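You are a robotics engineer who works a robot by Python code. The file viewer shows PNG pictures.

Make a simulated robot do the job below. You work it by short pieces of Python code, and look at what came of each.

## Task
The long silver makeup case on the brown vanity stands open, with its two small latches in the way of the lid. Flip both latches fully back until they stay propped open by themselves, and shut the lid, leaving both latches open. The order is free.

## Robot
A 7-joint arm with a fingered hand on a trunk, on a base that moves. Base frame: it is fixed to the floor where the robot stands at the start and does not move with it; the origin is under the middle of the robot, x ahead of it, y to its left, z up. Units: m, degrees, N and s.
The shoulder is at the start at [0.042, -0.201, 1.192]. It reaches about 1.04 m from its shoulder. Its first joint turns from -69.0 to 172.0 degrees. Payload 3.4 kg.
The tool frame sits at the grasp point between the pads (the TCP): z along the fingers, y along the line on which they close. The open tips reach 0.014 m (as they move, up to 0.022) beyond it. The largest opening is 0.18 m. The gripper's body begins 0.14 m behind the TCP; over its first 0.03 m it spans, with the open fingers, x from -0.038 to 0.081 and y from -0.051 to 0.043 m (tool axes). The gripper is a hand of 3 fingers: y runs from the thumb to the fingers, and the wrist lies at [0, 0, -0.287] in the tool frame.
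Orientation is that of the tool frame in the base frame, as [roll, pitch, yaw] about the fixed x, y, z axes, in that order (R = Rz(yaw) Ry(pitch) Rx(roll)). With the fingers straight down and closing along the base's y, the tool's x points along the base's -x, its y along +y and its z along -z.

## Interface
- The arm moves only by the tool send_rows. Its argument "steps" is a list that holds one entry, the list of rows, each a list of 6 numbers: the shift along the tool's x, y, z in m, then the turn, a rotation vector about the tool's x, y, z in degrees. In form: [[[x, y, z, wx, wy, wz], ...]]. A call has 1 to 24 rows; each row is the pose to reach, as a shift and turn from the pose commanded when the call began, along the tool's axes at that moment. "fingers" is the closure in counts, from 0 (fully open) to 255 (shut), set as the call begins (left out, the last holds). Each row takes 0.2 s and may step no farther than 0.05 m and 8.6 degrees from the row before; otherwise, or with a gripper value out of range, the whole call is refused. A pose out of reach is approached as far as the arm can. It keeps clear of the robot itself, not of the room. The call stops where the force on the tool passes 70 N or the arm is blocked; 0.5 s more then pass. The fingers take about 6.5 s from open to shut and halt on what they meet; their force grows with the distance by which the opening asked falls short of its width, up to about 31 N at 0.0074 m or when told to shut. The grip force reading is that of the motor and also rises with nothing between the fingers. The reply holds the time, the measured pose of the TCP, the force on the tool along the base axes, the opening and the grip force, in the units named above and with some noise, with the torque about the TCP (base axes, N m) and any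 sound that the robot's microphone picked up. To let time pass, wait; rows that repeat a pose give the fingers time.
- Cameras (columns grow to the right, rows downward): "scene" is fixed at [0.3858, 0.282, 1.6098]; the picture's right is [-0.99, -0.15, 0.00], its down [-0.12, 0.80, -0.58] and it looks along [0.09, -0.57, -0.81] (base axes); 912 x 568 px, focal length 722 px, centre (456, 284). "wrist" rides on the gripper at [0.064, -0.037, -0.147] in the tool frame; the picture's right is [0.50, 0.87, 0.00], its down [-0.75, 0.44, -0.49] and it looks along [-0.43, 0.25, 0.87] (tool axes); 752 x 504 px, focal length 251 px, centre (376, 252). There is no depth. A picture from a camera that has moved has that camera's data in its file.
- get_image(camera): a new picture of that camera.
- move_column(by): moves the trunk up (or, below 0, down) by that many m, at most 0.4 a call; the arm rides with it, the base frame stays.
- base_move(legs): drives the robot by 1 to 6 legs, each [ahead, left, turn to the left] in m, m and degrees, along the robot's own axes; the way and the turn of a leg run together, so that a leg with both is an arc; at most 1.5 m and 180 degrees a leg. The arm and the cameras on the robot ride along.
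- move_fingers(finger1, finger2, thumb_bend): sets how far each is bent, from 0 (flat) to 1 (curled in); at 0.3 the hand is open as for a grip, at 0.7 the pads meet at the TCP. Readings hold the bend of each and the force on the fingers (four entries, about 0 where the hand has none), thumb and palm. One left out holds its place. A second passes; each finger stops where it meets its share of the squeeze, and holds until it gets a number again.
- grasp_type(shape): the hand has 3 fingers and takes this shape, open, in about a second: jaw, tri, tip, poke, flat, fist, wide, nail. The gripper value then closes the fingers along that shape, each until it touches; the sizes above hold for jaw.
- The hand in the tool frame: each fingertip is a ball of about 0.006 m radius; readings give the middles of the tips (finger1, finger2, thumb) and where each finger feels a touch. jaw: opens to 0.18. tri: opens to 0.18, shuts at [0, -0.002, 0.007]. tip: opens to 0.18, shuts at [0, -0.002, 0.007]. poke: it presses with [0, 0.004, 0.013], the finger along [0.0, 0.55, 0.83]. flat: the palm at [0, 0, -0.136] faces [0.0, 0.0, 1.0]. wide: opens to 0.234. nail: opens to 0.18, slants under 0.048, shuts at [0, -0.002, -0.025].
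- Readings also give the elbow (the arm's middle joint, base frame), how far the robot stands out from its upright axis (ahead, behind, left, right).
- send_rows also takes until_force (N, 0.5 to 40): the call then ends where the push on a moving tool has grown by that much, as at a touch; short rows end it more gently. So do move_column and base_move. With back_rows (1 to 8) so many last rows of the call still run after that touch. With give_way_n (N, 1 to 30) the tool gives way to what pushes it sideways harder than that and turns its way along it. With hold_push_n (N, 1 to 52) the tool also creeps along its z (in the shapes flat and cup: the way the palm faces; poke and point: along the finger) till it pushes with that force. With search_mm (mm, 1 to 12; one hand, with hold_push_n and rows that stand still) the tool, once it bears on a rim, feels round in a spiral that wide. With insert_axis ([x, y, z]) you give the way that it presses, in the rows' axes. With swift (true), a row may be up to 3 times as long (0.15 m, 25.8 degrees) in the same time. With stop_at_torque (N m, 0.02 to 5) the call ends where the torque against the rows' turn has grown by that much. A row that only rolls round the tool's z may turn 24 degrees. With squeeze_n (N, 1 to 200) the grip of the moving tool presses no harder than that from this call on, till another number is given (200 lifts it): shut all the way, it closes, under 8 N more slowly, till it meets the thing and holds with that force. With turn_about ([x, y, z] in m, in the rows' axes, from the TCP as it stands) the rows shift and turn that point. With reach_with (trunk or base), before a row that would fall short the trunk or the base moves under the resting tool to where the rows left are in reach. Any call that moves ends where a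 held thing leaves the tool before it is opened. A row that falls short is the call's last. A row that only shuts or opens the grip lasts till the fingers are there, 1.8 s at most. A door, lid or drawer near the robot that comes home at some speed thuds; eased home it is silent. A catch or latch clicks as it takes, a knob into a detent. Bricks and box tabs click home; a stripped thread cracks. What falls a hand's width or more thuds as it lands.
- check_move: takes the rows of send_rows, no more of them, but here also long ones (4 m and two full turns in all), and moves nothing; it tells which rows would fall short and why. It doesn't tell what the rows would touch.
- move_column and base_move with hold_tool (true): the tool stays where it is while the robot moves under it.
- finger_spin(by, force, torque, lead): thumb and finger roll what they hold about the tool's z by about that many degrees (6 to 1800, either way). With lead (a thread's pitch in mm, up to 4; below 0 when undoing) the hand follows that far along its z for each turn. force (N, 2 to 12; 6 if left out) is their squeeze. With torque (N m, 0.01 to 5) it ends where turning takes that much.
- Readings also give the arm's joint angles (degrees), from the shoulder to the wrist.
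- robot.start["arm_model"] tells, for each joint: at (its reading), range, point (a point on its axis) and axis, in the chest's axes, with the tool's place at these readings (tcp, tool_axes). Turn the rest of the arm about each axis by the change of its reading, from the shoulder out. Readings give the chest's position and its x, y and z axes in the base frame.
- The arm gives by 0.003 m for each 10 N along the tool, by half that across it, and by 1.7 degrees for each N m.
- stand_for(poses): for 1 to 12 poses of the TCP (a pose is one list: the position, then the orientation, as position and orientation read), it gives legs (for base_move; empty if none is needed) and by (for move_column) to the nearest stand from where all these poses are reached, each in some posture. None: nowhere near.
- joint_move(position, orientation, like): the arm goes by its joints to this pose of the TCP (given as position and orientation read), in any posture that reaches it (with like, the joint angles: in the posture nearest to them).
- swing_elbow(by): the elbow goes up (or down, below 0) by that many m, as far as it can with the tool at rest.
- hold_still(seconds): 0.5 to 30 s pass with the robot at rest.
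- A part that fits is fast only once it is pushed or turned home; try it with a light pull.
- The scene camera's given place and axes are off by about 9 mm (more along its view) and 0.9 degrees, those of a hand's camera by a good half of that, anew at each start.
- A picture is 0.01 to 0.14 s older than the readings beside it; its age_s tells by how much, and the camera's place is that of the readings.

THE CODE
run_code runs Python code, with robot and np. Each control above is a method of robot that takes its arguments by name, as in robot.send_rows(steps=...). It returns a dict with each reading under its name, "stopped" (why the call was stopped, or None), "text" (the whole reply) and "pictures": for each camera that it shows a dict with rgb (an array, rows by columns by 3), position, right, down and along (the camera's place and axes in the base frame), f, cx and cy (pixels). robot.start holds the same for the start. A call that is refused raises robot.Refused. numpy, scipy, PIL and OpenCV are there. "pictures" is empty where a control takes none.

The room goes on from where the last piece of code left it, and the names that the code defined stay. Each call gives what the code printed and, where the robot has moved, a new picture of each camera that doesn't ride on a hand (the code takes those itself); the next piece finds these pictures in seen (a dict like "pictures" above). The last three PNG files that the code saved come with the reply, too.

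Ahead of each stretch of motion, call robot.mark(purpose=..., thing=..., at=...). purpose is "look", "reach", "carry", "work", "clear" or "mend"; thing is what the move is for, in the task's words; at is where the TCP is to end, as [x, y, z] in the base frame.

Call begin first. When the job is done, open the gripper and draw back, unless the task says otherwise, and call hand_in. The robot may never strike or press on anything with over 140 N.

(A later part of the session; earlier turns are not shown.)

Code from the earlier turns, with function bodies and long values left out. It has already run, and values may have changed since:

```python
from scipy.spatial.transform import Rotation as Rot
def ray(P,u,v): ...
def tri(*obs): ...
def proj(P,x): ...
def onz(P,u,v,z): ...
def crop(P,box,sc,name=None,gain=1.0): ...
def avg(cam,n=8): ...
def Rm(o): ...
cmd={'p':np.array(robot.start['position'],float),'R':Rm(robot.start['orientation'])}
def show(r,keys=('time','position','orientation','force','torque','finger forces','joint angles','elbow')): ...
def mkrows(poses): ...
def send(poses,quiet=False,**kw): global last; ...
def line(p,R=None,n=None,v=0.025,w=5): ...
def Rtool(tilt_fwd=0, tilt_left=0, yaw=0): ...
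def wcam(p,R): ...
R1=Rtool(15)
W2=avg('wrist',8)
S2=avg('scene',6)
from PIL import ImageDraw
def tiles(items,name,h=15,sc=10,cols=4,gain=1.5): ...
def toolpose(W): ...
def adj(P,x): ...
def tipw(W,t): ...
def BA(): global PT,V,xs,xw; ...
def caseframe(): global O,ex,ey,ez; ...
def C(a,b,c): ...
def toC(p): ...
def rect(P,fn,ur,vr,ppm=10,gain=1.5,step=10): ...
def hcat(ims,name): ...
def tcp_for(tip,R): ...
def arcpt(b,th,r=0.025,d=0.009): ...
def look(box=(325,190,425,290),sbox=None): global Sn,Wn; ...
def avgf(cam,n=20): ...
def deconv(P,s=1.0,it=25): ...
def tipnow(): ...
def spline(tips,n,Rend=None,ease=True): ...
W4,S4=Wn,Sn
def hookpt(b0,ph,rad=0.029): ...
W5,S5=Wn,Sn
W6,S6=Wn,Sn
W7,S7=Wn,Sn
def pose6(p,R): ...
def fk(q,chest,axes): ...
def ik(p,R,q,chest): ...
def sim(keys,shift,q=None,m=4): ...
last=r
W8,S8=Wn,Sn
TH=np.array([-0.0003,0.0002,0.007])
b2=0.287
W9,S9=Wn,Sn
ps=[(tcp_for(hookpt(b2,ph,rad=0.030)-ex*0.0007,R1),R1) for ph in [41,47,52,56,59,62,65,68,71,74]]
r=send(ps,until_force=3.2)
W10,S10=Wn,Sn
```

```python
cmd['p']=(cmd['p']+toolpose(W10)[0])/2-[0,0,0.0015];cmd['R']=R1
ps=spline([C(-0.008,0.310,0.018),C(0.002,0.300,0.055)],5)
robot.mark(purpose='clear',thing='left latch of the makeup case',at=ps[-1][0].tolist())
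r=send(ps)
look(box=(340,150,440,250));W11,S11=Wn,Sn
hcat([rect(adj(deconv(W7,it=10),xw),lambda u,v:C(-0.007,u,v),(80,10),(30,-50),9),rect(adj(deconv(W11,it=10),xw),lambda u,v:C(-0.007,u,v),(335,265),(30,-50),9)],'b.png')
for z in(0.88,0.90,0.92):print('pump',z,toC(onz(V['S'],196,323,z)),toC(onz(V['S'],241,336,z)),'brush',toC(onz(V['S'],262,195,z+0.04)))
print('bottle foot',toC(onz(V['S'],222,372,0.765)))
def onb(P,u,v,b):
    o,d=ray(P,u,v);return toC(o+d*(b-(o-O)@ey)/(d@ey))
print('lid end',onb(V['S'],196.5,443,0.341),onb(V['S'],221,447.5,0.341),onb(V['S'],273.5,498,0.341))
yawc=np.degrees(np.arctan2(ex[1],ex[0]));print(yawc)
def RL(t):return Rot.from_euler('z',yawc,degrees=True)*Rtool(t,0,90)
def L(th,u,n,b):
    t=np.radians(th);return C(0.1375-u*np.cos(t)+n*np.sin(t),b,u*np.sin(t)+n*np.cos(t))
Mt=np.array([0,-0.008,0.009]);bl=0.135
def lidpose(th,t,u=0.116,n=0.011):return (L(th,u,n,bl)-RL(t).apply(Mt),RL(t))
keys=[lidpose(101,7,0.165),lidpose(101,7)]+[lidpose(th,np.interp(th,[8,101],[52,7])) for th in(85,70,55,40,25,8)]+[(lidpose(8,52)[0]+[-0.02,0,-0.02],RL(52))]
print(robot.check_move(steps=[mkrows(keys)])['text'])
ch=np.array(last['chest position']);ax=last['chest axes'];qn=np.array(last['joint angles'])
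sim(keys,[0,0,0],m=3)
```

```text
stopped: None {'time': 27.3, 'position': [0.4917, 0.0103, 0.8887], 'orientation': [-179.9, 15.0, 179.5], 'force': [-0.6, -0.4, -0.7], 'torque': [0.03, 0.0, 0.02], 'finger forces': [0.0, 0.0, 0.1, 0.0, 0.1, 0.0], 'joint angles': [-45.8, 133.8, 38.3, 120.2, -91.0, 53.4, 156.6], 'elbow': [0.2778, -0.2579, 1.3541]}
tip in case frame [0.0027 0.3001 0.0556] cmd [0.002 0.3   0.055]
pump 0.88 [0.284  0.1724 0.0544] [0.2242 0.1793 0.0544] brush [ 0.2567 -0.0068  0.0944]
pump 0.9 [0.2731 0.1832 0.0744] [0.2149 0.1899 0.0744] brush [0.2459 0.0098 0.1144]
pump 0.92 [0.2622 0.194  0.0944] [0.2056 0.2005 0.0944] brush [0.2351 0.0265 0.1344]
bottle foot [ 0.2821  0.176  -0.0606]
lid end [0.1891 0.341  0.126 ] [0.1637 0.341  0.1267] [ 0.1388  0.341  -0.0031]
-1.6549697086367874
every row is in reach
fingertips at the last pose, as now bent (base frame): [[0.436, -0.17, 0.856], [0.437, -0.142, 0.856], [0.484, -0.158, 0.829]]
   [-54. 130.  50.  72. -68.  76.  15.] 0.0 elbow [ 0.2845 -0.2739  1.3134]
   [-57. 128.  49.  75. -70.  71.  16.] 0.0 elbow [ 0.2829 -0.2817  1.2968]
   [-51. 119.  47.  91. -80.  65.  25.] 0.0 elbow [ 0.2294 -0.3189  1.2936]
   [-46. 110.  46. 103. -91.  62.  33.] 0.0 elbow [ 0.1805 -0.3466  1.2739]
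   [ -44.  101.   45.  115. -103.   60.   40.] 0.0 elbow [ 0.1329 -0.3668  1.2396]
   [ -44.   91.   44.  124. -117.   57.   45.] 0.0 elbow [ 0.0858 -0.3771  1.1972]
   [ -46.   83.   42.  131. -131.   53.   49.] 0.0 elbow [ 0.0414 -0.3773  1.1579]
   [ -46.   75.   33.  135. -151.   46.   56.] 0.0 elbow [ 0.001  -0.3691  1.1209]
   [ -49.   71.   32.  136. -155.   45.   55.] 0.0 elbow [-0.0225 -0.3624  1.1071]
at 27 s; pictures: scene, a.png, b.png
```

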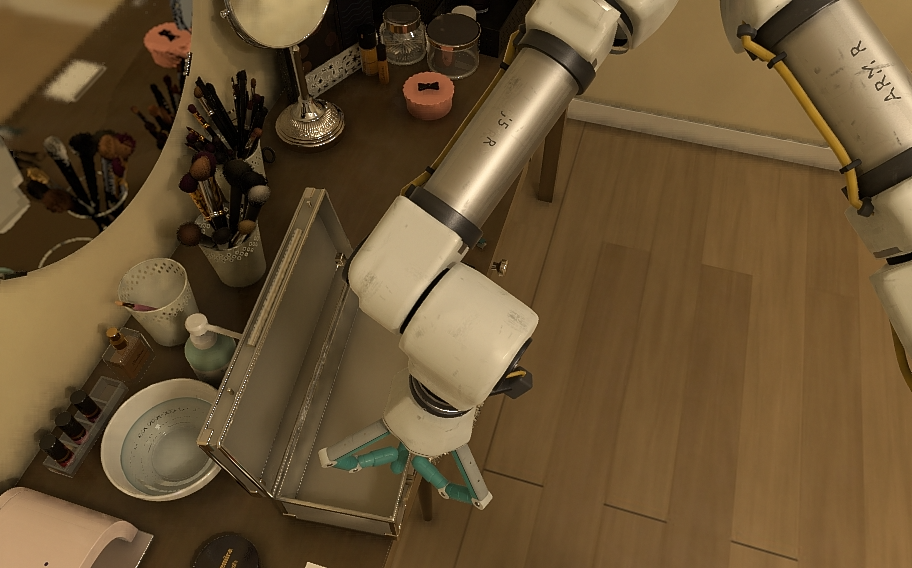

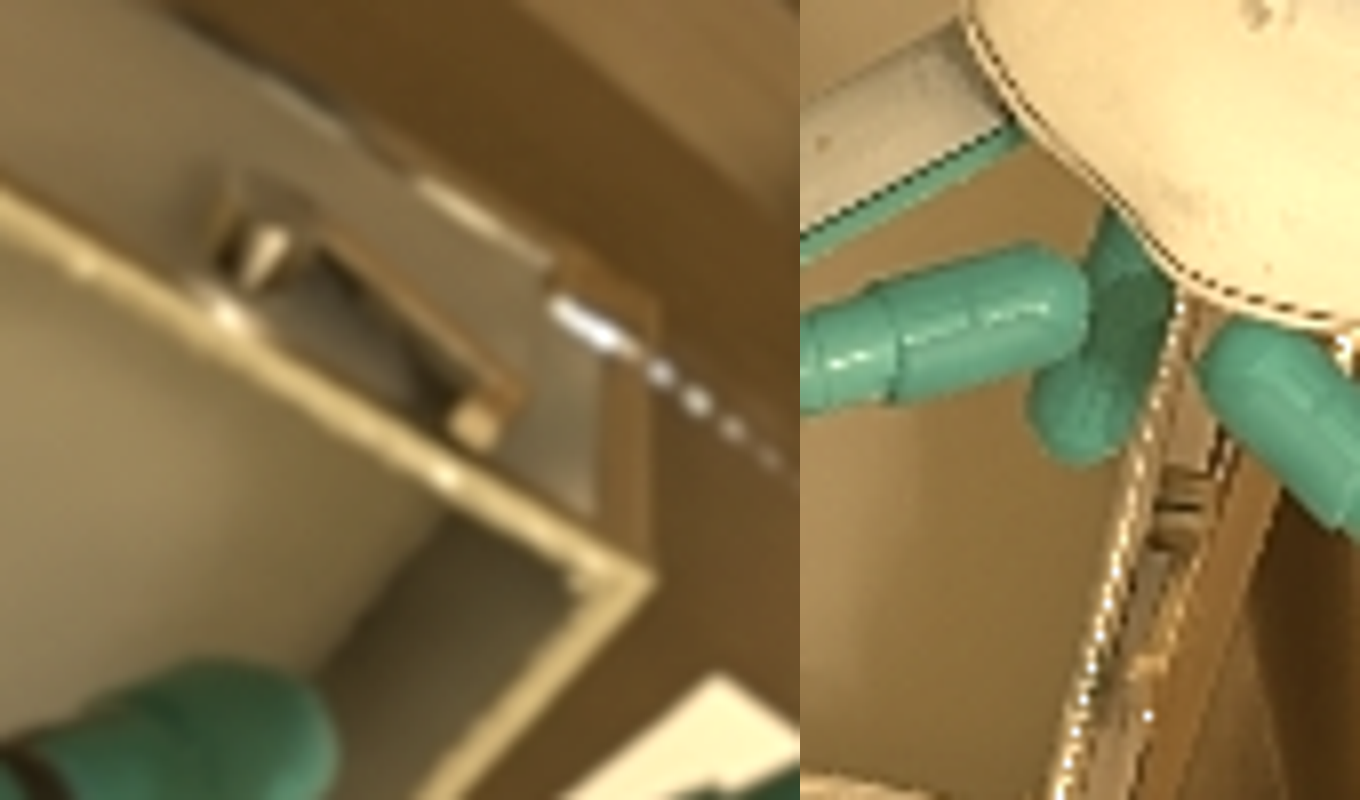

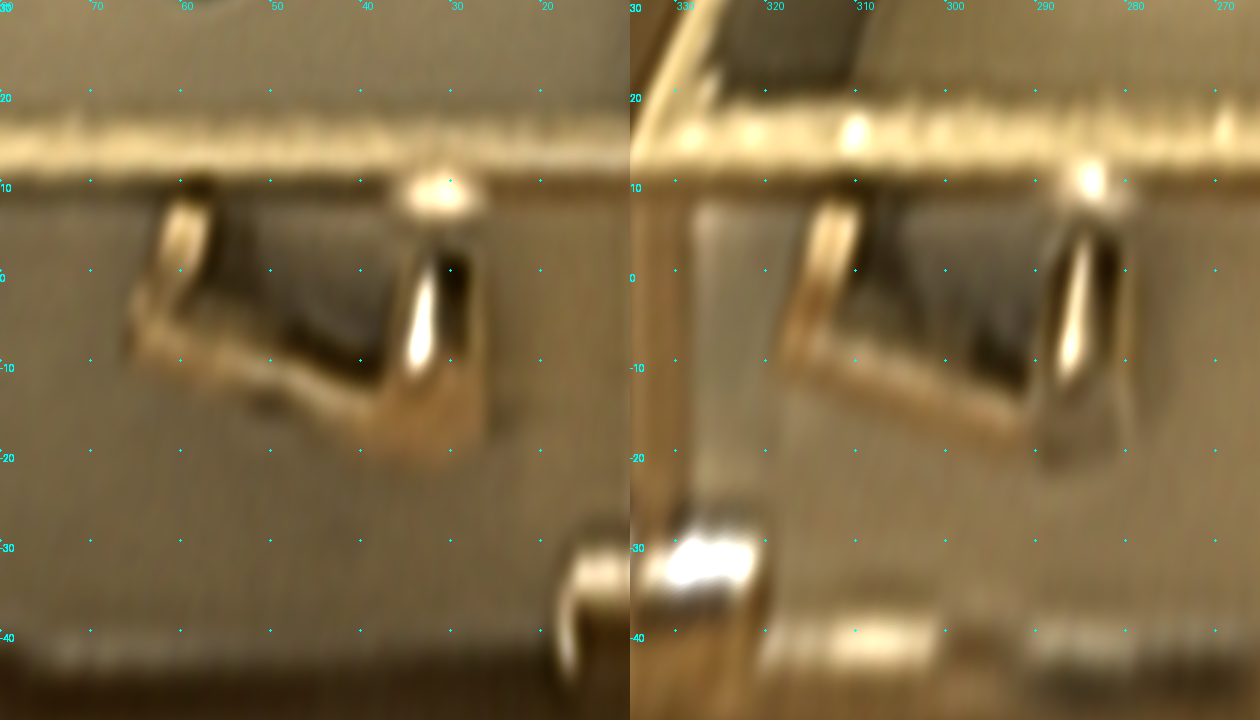

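```python
robot.mark(purpose='reach',thing='lid of the makeup case',at=lidpose(101,7)[0].tolist())
r=robot.move_fingers(finger1=0.59,finger2=0.59,thumb_bend=0.59);last=r;print(r['text'])
```

```text
time: 28.7
position: [0.4914, 0.0102, 0.8885]
orientation: [-179.9, 15.0, 179.5]
force: [0.0, 0.5, -0.1]
mean force: [0.14, -0.07, 0.24]
torque: [-0.01, 0.01, 0.0]
grip_width: 0.0248
grasp_force: 0.0
shape: fingers
bend: [0.74, 0.74, 0.59]
finger forces: [0.0, 0.0, 0.0, 0.0, 0.0, 0.0]
fingertips: [[0.0054, 0.0006, -0.0165], [-0.004, 0.0012, -0.0169], [0.0001, -0.031, 0.0067]]
joint angles: [-45.8, 133.7, 38.3, 120.2, -91.1, 53.4, 156.6]
elbow: [0.2778, -0.2579, 1.3541]
trunk travel left (down, up): [-0.299, 0.243]
robot x, y, heading: [0.006, 0.2055, -0.3]
stands out: [0.536, 0.264, 0.262, 0.556]
chest position: [0.0317, 0.2016, 1.194]
chest axes: [[0.9971, -0.0035, -0.0755], [0.0039, 1.0, 0.0044], [0.0755, -0.0047, 0.9971]]
at 29 s; pictures: scene
```

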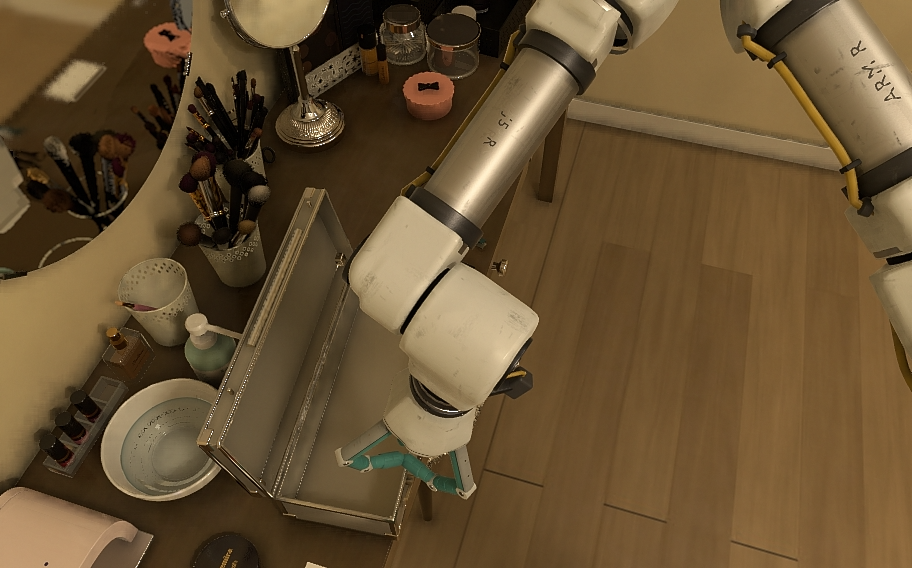

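```python
r=robot.move_fingers(finger1=0.59,finger2=0.59);last=r;print(r['text'])
```

```text
time: 30.0
position: [0.4914, 0.0102, 0.8885]
orientation: [-179.9, 15.0, 179.5]
force: [-0.1, -1.5, -0.1]
mean force: [0.14, 0.0, 0.05]
torque: [-0.01, -0.01, -0.02]
grip_width: 0.0383
grasp_force: 0.1
shape: fingers
bend: [0.59, 0.6, 0.59]
finger forces: [0.0, 0.1, 0.0, 0.1, 0.1, 0.0]
fingertips: [[0.0271, 0.0147, 0.0067], [-0.0267, 0.0143, 0.007], [0.0001, -0.031, 0.0067]]
joint angles: [-45.8, 133.7, 38.3, 120.2, -91.1, 53.4, 156.6]
elbow: [0.2778, -0.2579, 1.3541]
trunk travel left (down, up): [-0.299, 0.243]
robot x, y, heading: [0.006, 0.2055, -0.3]
stands out: [0.535, 0.264, 0.262, 0.556]
chest position: [0.0317, 0.2016, 1.194]
chest axes: [[0.9971, -0.0035, -0.0755], [0.0039, 1.0, 0.0044], [0.0755, -0.0047, 0.9971]]
at 30 s; pictures: scene
```

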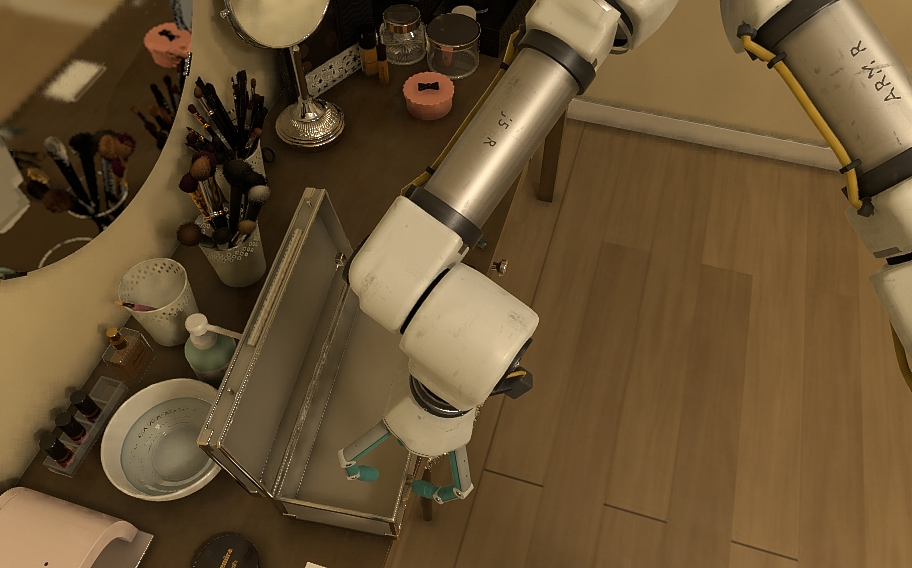

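```python
Mt=np.array([0,-0.0083,0.0068]);TH=Mt
FT=np.array(last['fingertips'])
def lidpose(th,t,u=0.116,n=0.012):return (L(th,u,n,bl)-RL(t).apply(Mt),RL(t))
ps=spline([C(0.055,0.225,0.135),C(0.135,0.155,0.172),L(101,0.155,0.012,bl)],20,RL(4))
print(robot.check_move(steps=[mkrows(ps+[lidpose(101,4)])])['text'])
print(np.array([toC(p) for p,R in ps])[::2])
robot.mark(purpose='reach',thing='lid of the makeup case',at=lidpose(101,4)[0].tolist())
r=send(ps);print(r['fingertips'])
look(box=(300,180,440,300));W12,S12=Wn,Sn
def tipsC(W):
    p,R=toolpose(W);return np.array([toC(p+R.apply(t)) for t in last['fingertips']])
print(tipsC(W12))
def overlay(P,th,box,sc,gain=1.4):
    im=crop(P,box,sc,gain=gain);d=ImageDraw.Draw(im)
    for u,n,col in[(0.1345,0,(255,0,0)),(0.1345,0.024,(0,0,255))]:
        for b in np.linspace(0,0.341,35):
            x,y=(proj(P,L(th,u,n,b))-box[:2])*sc;d.ellipse([x-2,y-2,x+2,y+2],fill=col)
    return im
hcat([overlay(adj(W12,xw),101,(230,90,520,400),3),overlay(adj(S12,xs),101,(180,160,380,470),3)],'b.png')
```

```text
every row is in reach
fingertips at the last pose, as now bent (base frame): [[0.633, -0.189, 0.938], [0.635, -0.136, 0.938], [0.68, -0.164, 0.941]]
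[[0.0006 0.2986 0.0631]
 [0.006  0.2905 0.0738]
 [0.0159 0.2756 0.0927]
 [0.0304 0.255  0.1169]
 [0.0505 0.229  0.1431]
 [0.0766 0.1994 0.1664]
 [0.1057 0.1722 0.1787]
 [0.1336 0.1529 0.1759]
 [0.1558 0.1415 0.1649]
 [0.1684 0.1358 0.1571]]
stopped: None {'time': 34.5, 'position': [0.6557, -0.163, 0.983], 'orientation': [-176.1, -0.1, -92.0], 'force': [-0.3, 0.8, 0.1], 'torque': [0.0, 0.03, 0.01], 'finger forces': [0.0, 0.1, 0.0, 0.1, 0.1, 0.0], 'joint angles': [-54.2, 132.7, 46.4, 69.3, -64.8, 76.8, 13.6], 'elbow': [0.2965, -0.2618, 1.3192]}
[[0.0271, 0.0147, 0.0067], [-0.0271, 0.016, 0.0077], [0.0001, -0.031, 0.0067]]
tip in case frame [0.1804 0.1342 0.1507] cmd [0.1789 0.135  0.1499]
[[0.1573 0.1073 0.1494]
 [0.1564 0.1615 0.148 ]
 [0.2031 0.134  0.1524]]
at 35 s; pictures: scene, a.png, b.png
```

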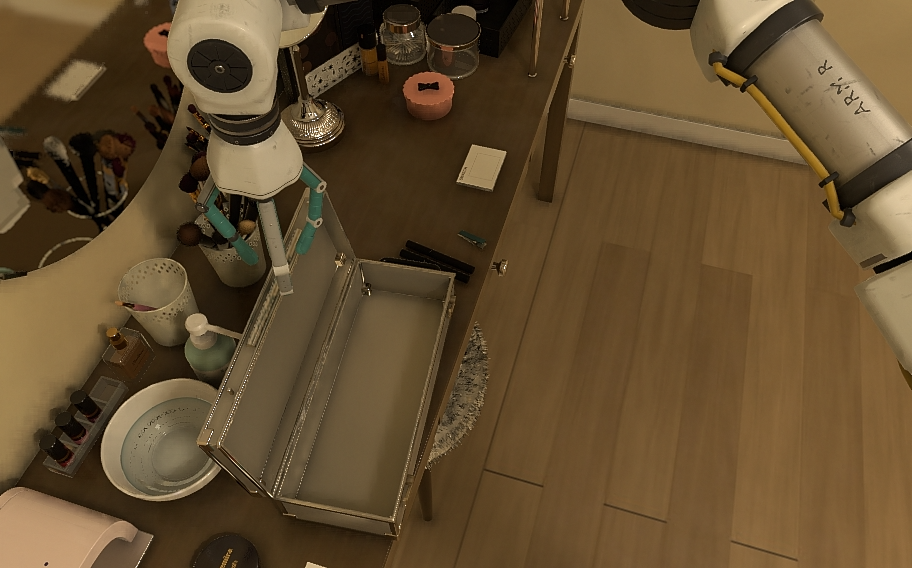

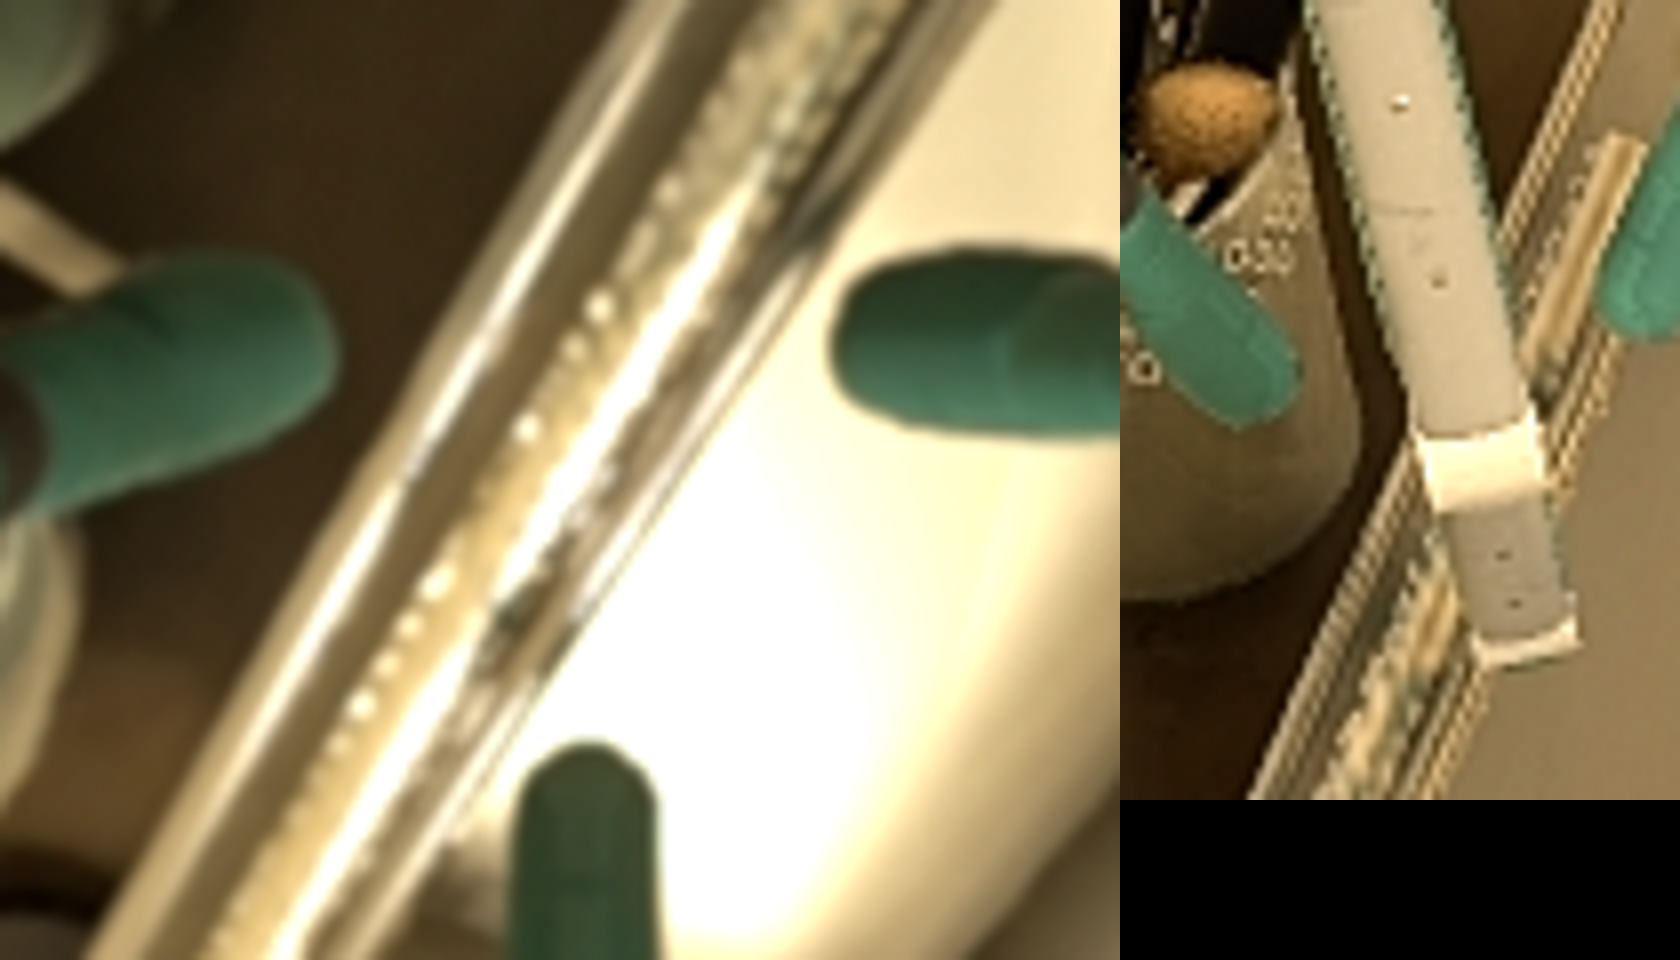

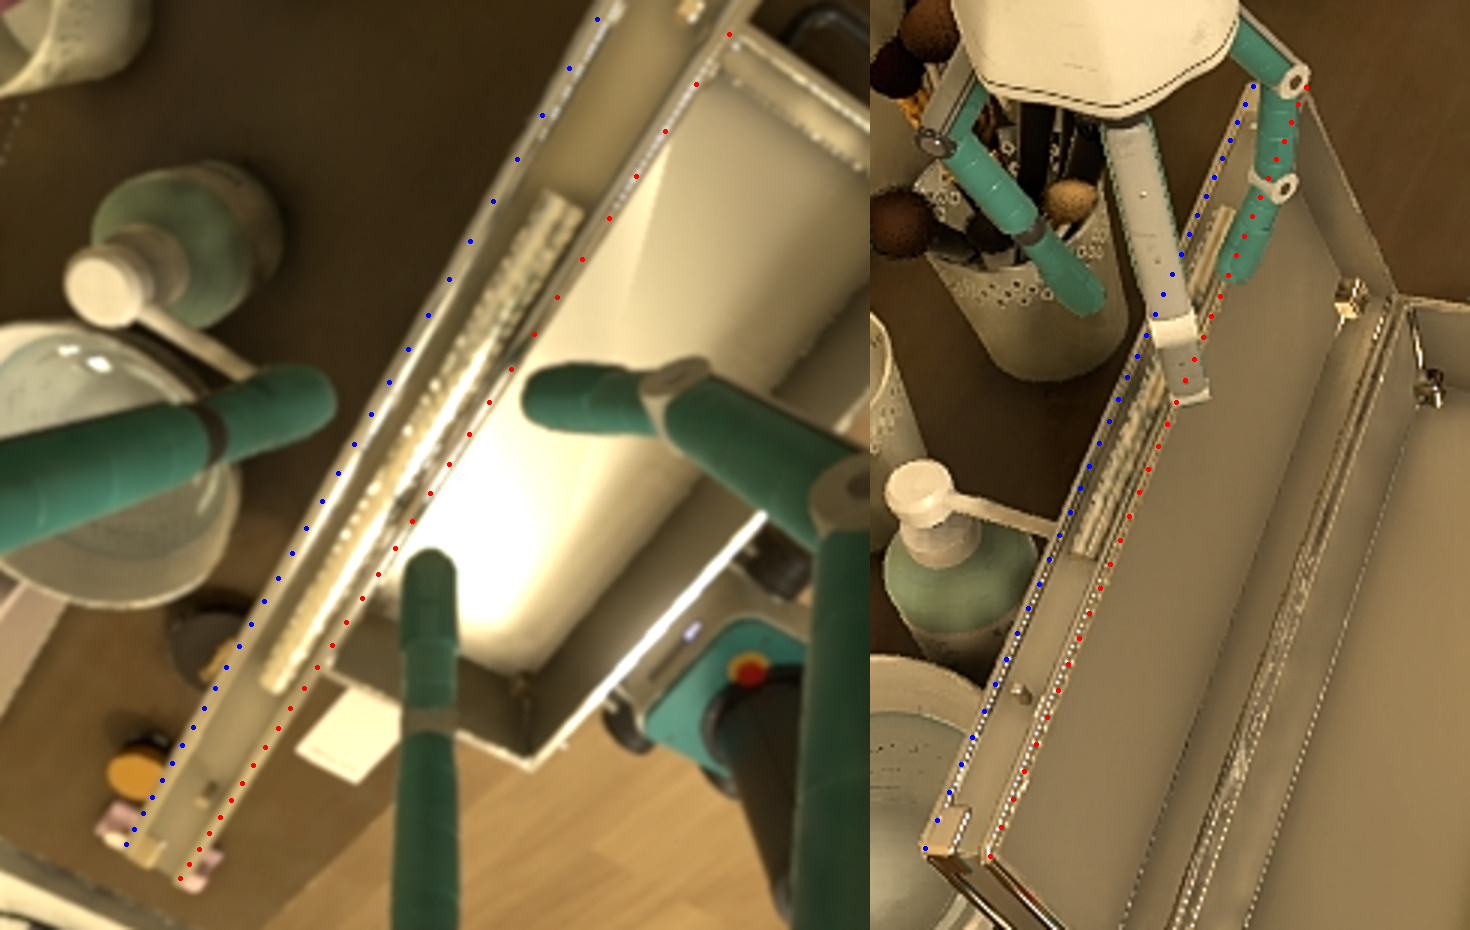

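```python
p,R=lidpose(101,4,0.117,0.0115)
r=send(line(p,R,n=5))
def tilt(th):return np.interp(th,[8,101],[52,4])
robot.mark(purpose='work',thing='lid of the makeup case',at=lidpose(8,52)[0].tolist())
if max(r['finger forces'])<1.5:
    r=send([lidpose(th,tilt(th),0.117) for th in [99.5,97,94,90,86,82,78,74,70,66,62,58,54,50,46,42,38,35]],until_force=5)
print(r['fingertips'])
look(box=(300,180,440,300));W13,S13=Wn,Sn
print(tipsC(W13))
hcat([overlay(adj(W13,xw),35,(230,90,520,400),3,1.1),overlay(adj(S13,xs),35,(270,220,500,540),3)],'b.png')
```

```text
stopped: None {'time': 36.0, 'position': [0.6499, -0.1611, 0.9459], 'orientation': [-176.0, -0.2, -92.0], 'force': [-0.2, -0.3, 0.0], 'torque': [-0.02, 0.0, 0.02], 'finger forces': [0.0, 0.0, 0.0, 0.1, 0.0, 0.0], 'joint angles': [-56.9, 131.0, 46.9, 72.3, -67.1, 73.4, 15.6], 'elbow': [0.2917, -0.2714, 1.3039]}
stopped: None {'time': 43.2, 'position': [0.5234, -0.1592, 0.9056], 'orientation': [-142.0, -0.2, -92.0], 'force': [-0.8, 0.0, 0.0], 'torque': [-0.01, -0.02, 0.0], 'finger forces': [0.5, 0.7, 0.0, 0.1, 0.0, 0.0], 'joint angles': [-31.2, 90.7, 30.5, 126.9, -120.2, 57.9, 48.0], 'elbow': [0.0807, -0.3793, 1.1928]}
  >> touch: [[0.0328, 0.0152, -0.0029], [-0.0313, 0.0158, -0.0024], -]
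[[0.0275, 0.0164, 0.0086], [-0.023, 0.0169, 0.0091], [0.0001, -0.031, 0.0067]]
tip in case frame [0.0486 0.134  0.0786] cmd [0.0485 0.135  0.0769]
[[0.0301 0.1066 0.0621]
 [0.0304 0.1571 0.0612]
 [0.0665 0.1339 0.0927]]
at 43 s; pictures: scene, a.png, b.png
```

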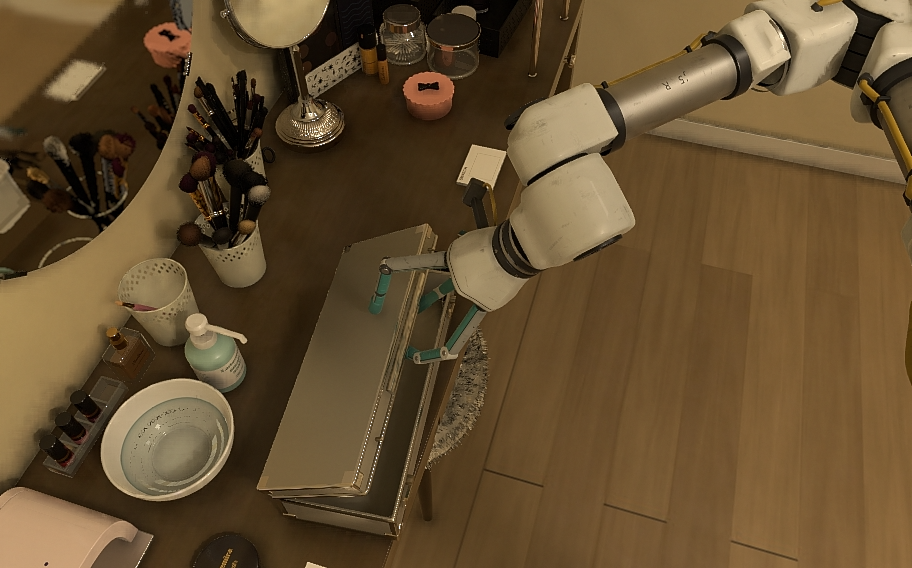

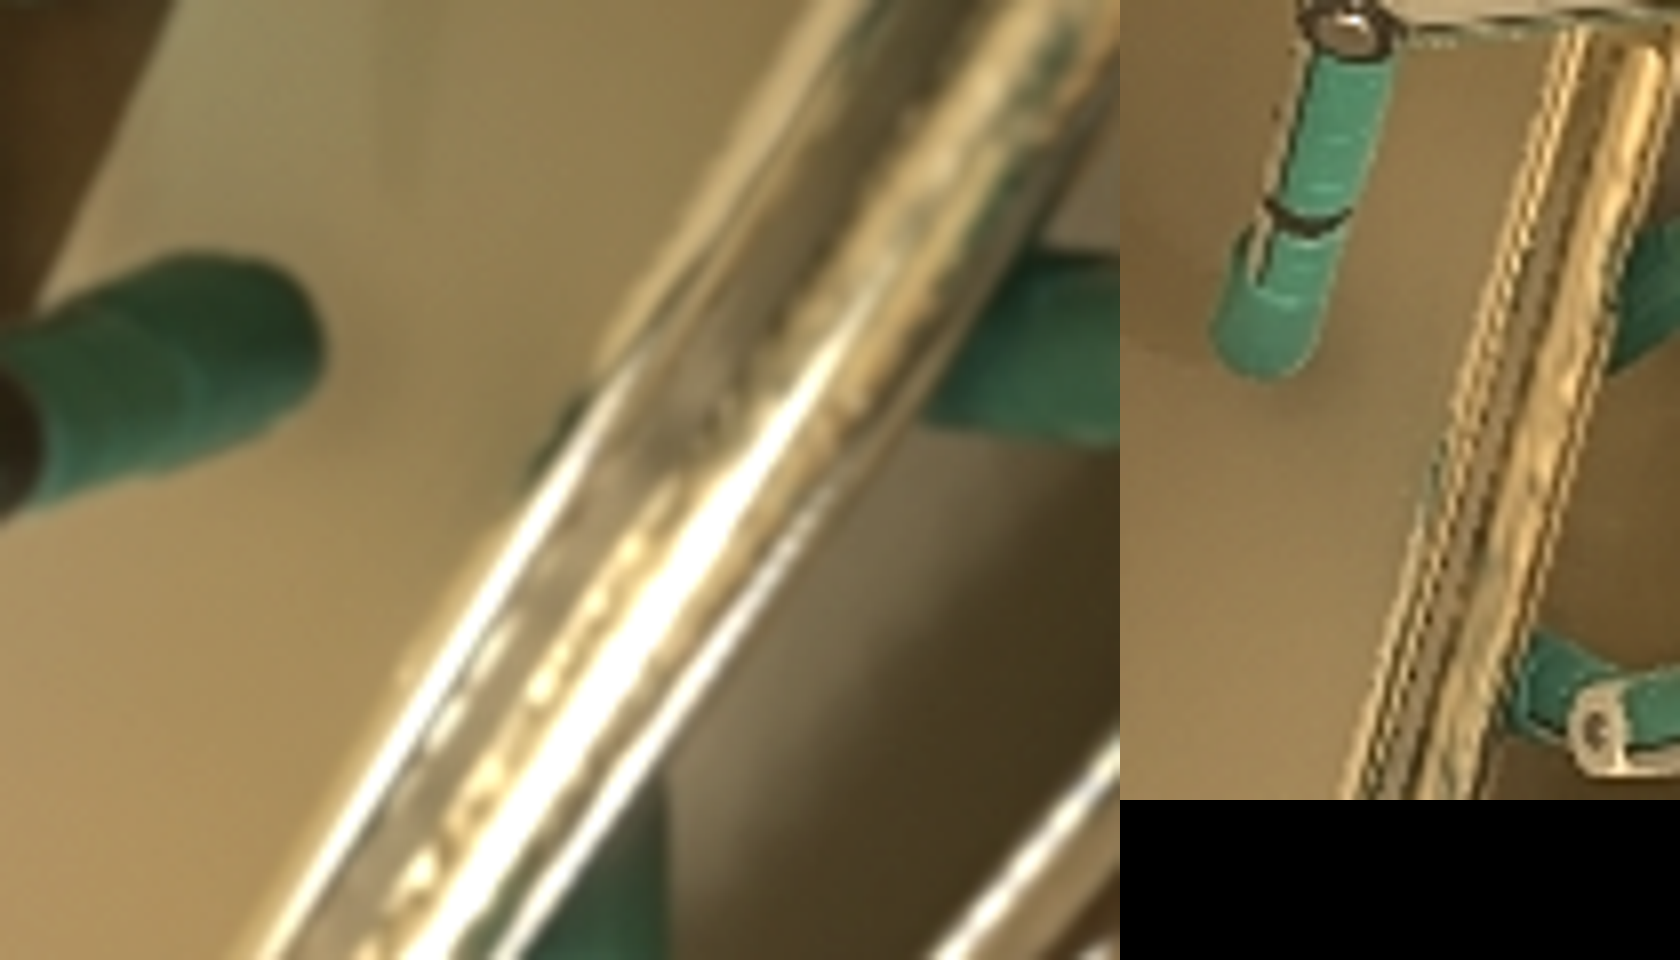

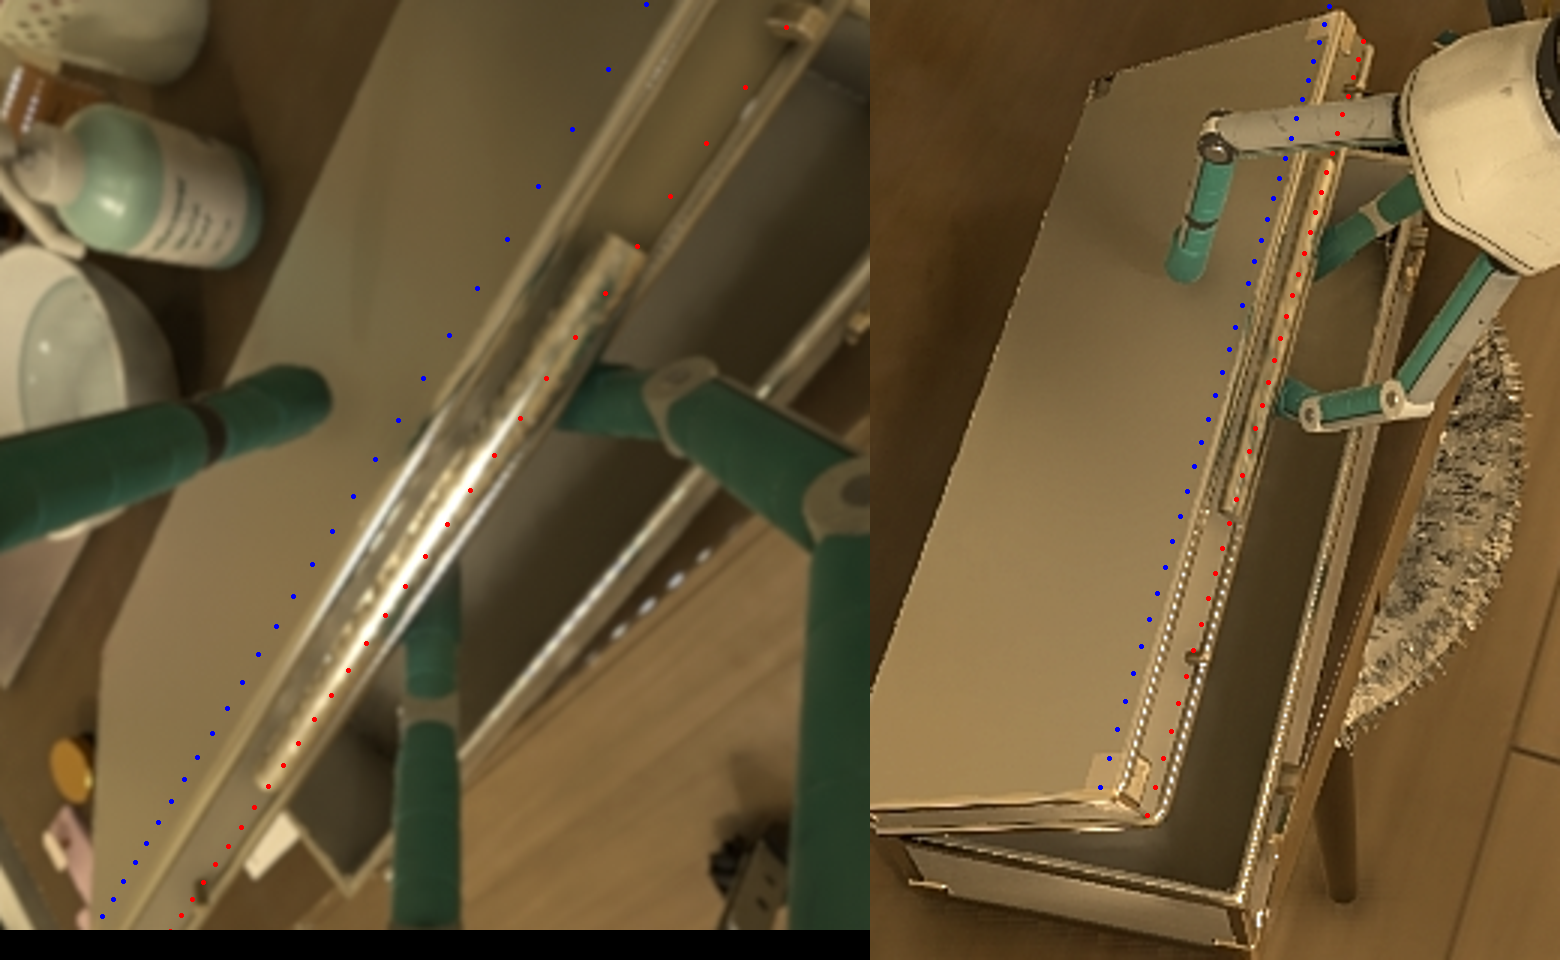

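```python
TH=np.array([0,0.0155,0.0075]);print(toC(tipnow()))
ps=spline([C(0.019,bl,0.040),C(0.0115,bl,0.021),C(0.007,bl,0.0095)],10,RL(52))
print(robot.check_move(steps=[mkrows(ps+[(tcp_for(C(-0.012,bl,-0.012),RL(52)),RL(52))])])['text'])
robot.mark(purpose='work',thing='lid of the makeup case',at=ps[-1][0].tolist())
r=send(ps,until_force=4);print(r['fingertips'])
look(box=(330,180,470,310));W14,S14=Wn,Sn
print(tipsC(W14))
def overlay2(P,box,sc,gain=1.3):
    im=crop(P,box,sc,gain=gain);d=ImageDraw.Draw(im)
    for b in np.linspace(0,0.341,35):
        x,y=(proj(P,C(0,b,0))-box[:2])*sc;d.ellipse([x-2,y-2,x+2,y+2],fill=(255,0,0))
    return im
hcat([overlay2(adj(W14,xw),(270,60,560,400),3,1.2),overlay2(adj(S14,xs),(270,220,500,550),3)],'b.png')
```

```text
[0.0302 0.135  0.0617]
every row is in reach
fingertips at the last pose, as now bent (base frame): [[0.472, -0.184, 0.814], [0.476, -0.134, 0.813], [0.502, -0.158, 0.853]]
resync
stopped: stopped in row 8: the held thing left the tool; the commanded pose is now the measured one {'time': 46.0, 'position': [0.4996, -0.1575, 0.8614], 'orientation': [-129.8, 0.3, -91.8], 'force': [-0.7, 0.0, -1.7], 'torque': [-0.03, 0.01, 0.0], 'finger forces': [0.2, 1.3, 0.0, 0.0, 0.1, 0.0], 'joint angles': [-36.8, 71.0, 29.3, 135.2, -144.0, 52.1, 47.4], 'elbow': [-0.0069, -0.3629, 1.0883]}
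  >> touch: [-, [-0.0314, 0.0144, -0.0008], -]
[[0.0263, 0.0166, 0.0088], [-0.0265, 0.0171, 0.0081], [0.0, -0.0301, 0.0069]]
tip in case frame [0.01   0.1346 0.0195] cmd [0.0096 0.1349 0.0191]
[[0.0102 0.1083 0.0177]
 [0.0096 0.1611 0.0179]
 [0.0386 0.1344 0.055 ]]
at 46 s; pictures: scene, a.png, b.png
```

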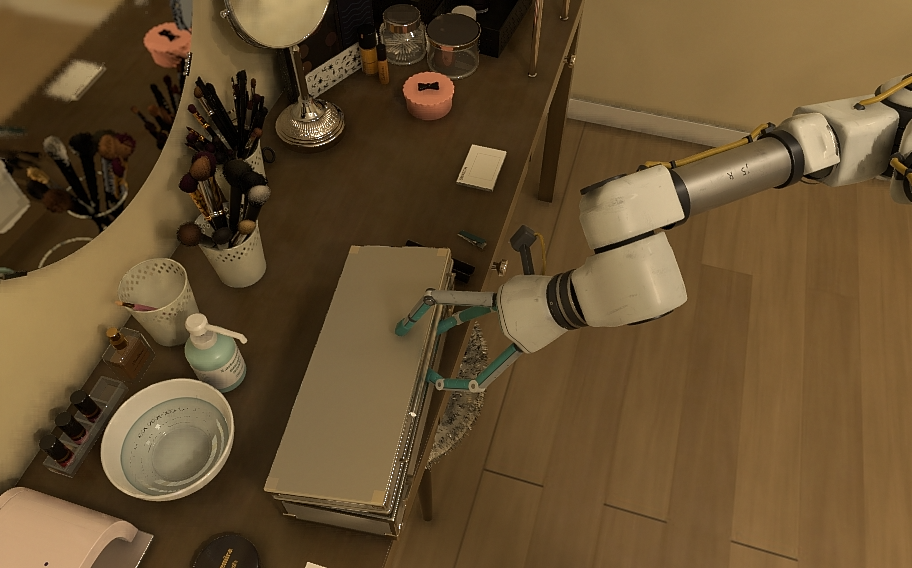

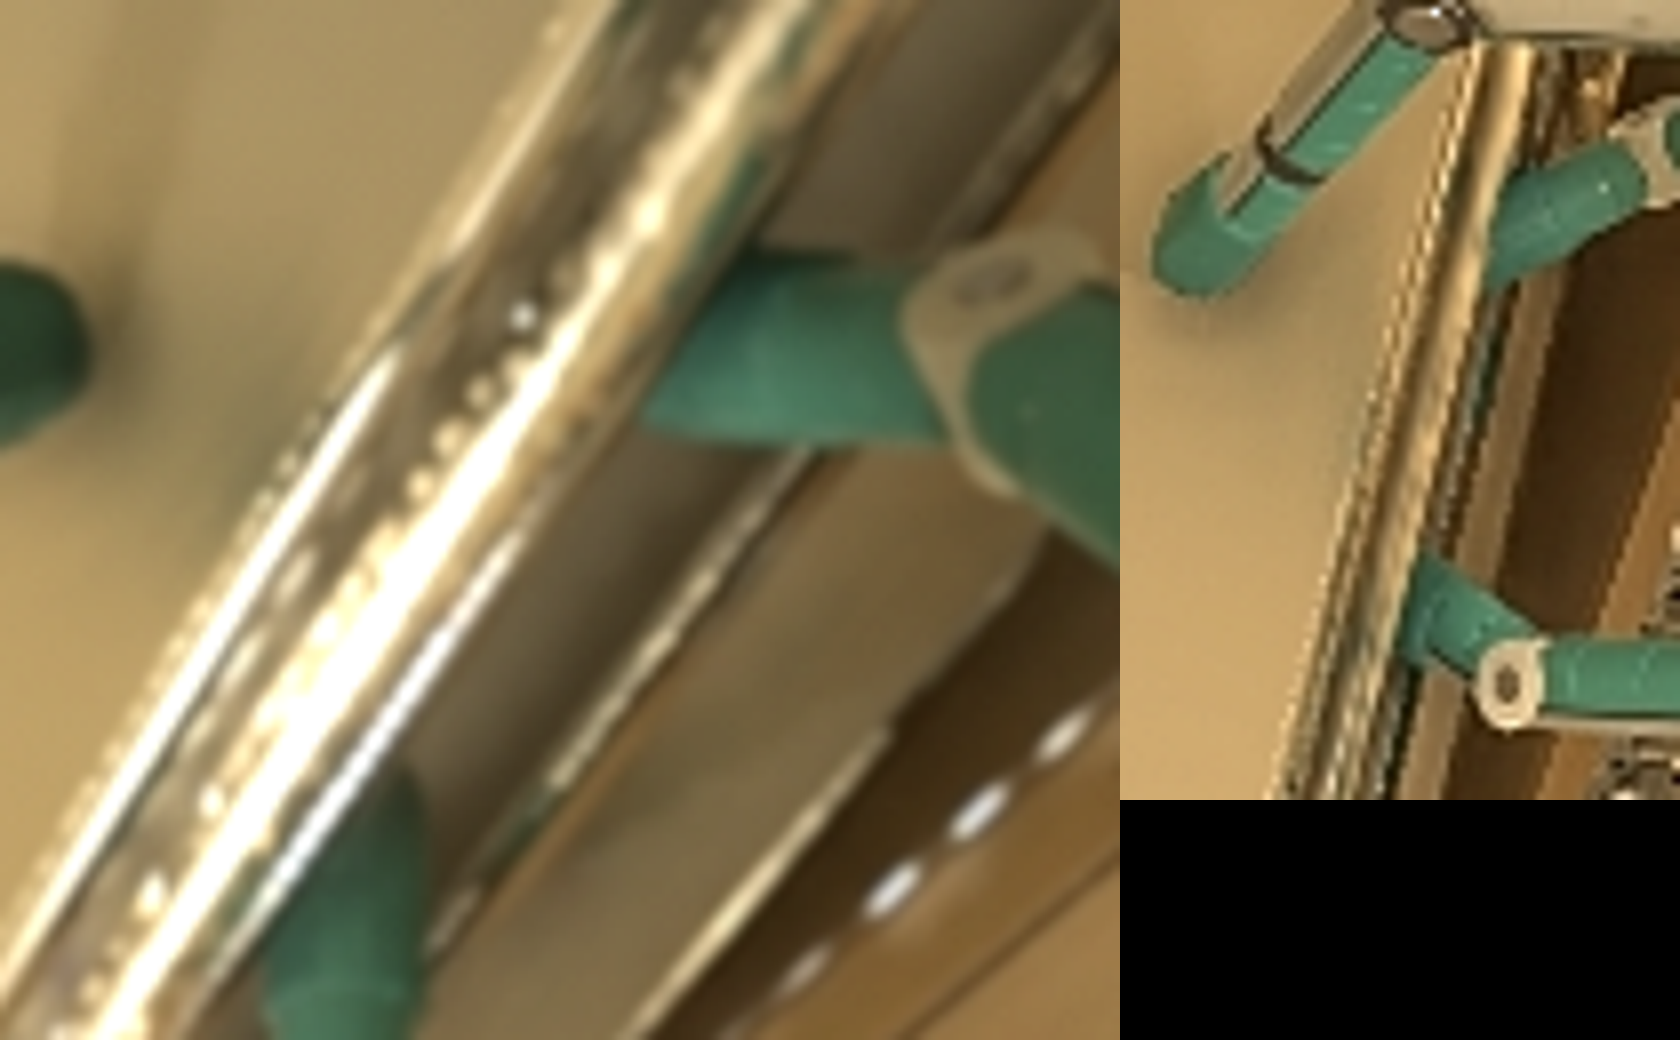

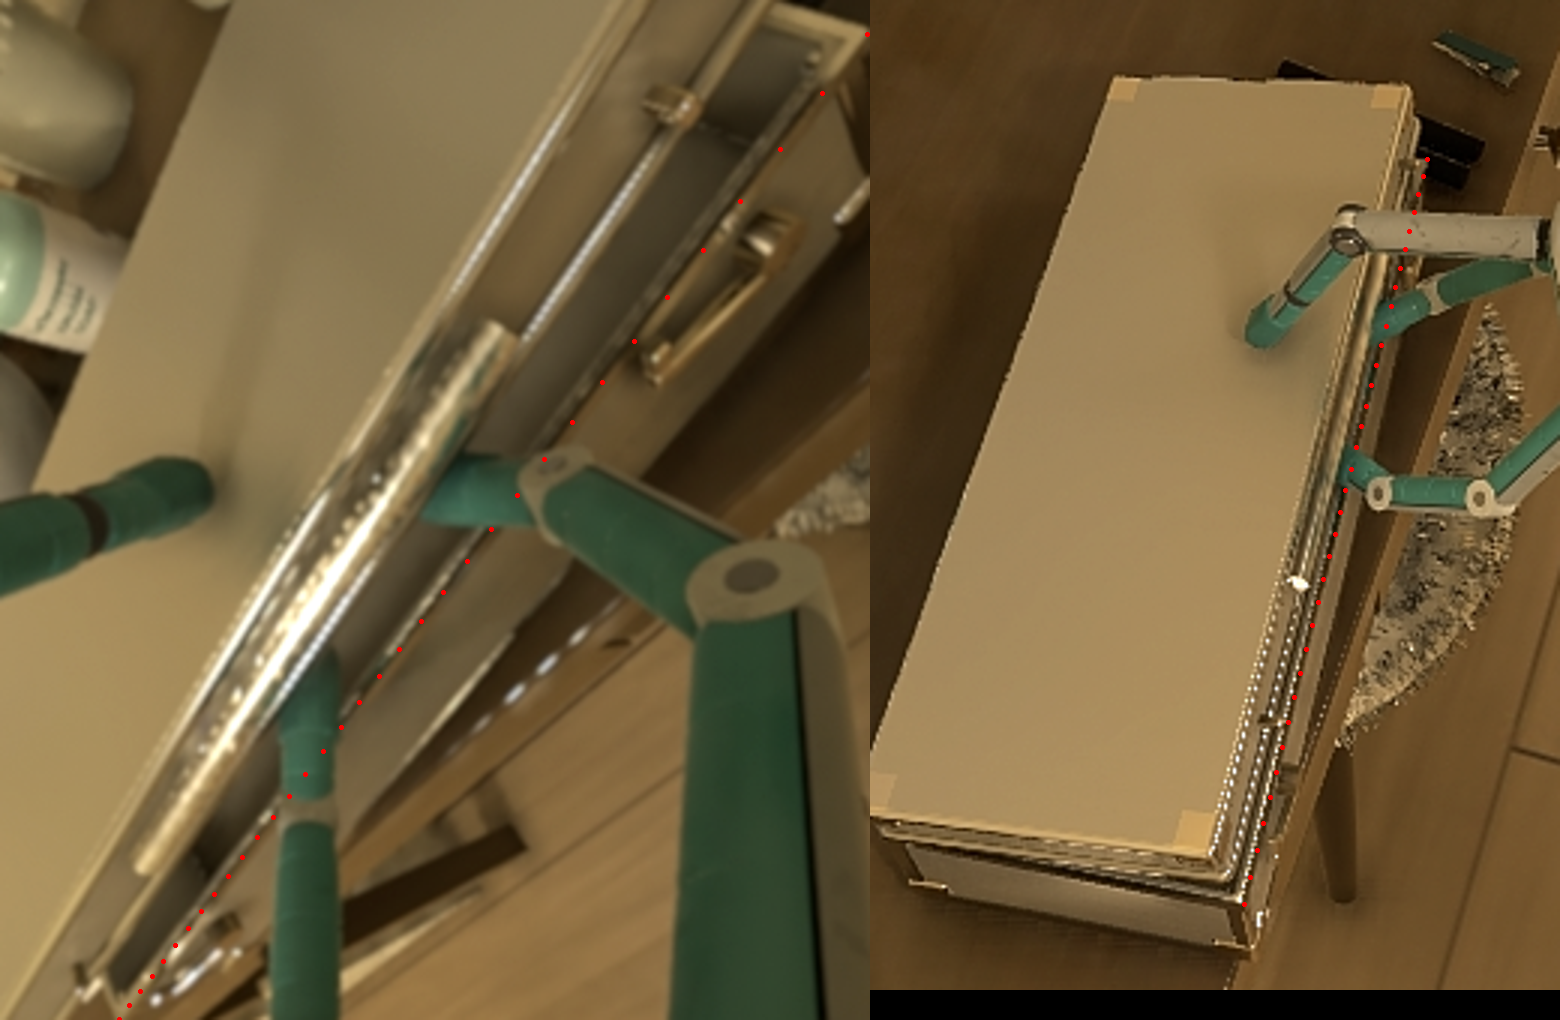

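```python
TH=np.array([0,0.0165,0.0083]);print(toC(tipnow()))
path=[(0.0075,0.014),(0.005,0.011),(0.0025,0.0092),(0,0.0085),(-0.002,0.008),(-0.0038,0.007),(-0.0053,0.0057),(-0.0065,0.004),(-0.0073,0.002),(-0.0077,0),(-0.0078,-0.002),(-0.008,-0.004)]
ps=[(tcp_for(C(a,bl,c),RL(min(52,50.7+0.4*i))),RL(min(52,50.7+0.4*i))) for i,(a,c) in enumerate(path)]
robot.mark(purpose='work',thing='lid of the makeup case',at=ps[-1][0].tolist())
r=send(ps,until_force=4);print(r['text'])
look(box=(330,180,470,310));W15,S15=Wn,Sn
print(tipsC(W15))
hcat([overlay2(adj(W15,xw),(270,60,560,400),3,1.2),overlay2(adj(S15,xs),(270,220,500,550),3)],'b.png')
```

```text
[0.0096 0.1349 0.0179]
stopped: None {'time': 49.6, 'position': [0.4803, -0.157, 0.8397], 'orientation': [-127.9, 0.1, -91.8], 'force': [0.2, 0.2, -0.2], 'torque': [0.0, -0.01, -0.03], 'finger forces': [0.0, 0.0, 0.0, 0.1, 0.5, 0.0], 'joint angles': [-40.2, 64.5, 28.8, 136.5, -149.8, 49.0, 45.2], 'elbow': [-0.0405, -0.3476, 1.062]}
  >> touch: [-, -, [0.0001, -0.0272, 0.0107]]
  >> heard: thud
time: 49.6
position: [0.4803, -0.157, 0.8397]
orientation: [-127.9, 0.1, -91.8]
force: [0.2, 0.2, -0.2]
torque: [0.0, -0.01, -0.03]
grip_width: 0.0391
grasp_force: 0.7
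shape: fingers
bend: [0.59, 0.59, 0.59]
finger forces: [0.0, 0.0, 0.0, 0.1, 0.5, 0.0]
fingertips: [[0.0274, 0.0162, 0.008], [-0.0262, 0.0155, 0.0066], [0.0006, -0.0314, 0.0065]]
touch: [-, -, [0.0001, -0.0272, 0.0107]]
joint angles: [-40.2, 64.5, 28.8, 136.5, -149.8, 49.0, 45.2]
elbow: [-0.0405, -0.3476, 1.062]
joints allow a turn about the tool's z of: [230.0, -240.0]
trunk travel left (down, up): [-0.299, 0.243]
robot x, y, heading: [0.006, 0.2055, -0.3]
stands out: [0.51, 0.266, 0.262, 0.645]
chest position: [0.0297, 0.2003, 1.1929]
chest axes: [[0.9973, -0.0035, -0.0735], [0.0039, 1.0, 0.0055], [0.0735, -0.0058, 0.9973]]
heard: thud
tip in case frame [-0.0088  0.1352 -0.0049] cmd [-0.008  0.135 -0.004]
[[-0.0089  0.1078 -0.0045]
 [-0.0094  0.1614 -0.003 ]
 [ 0.0192  0.1344  0.0341]]
at 50 s; pictures: scene, a.png, b.png
```

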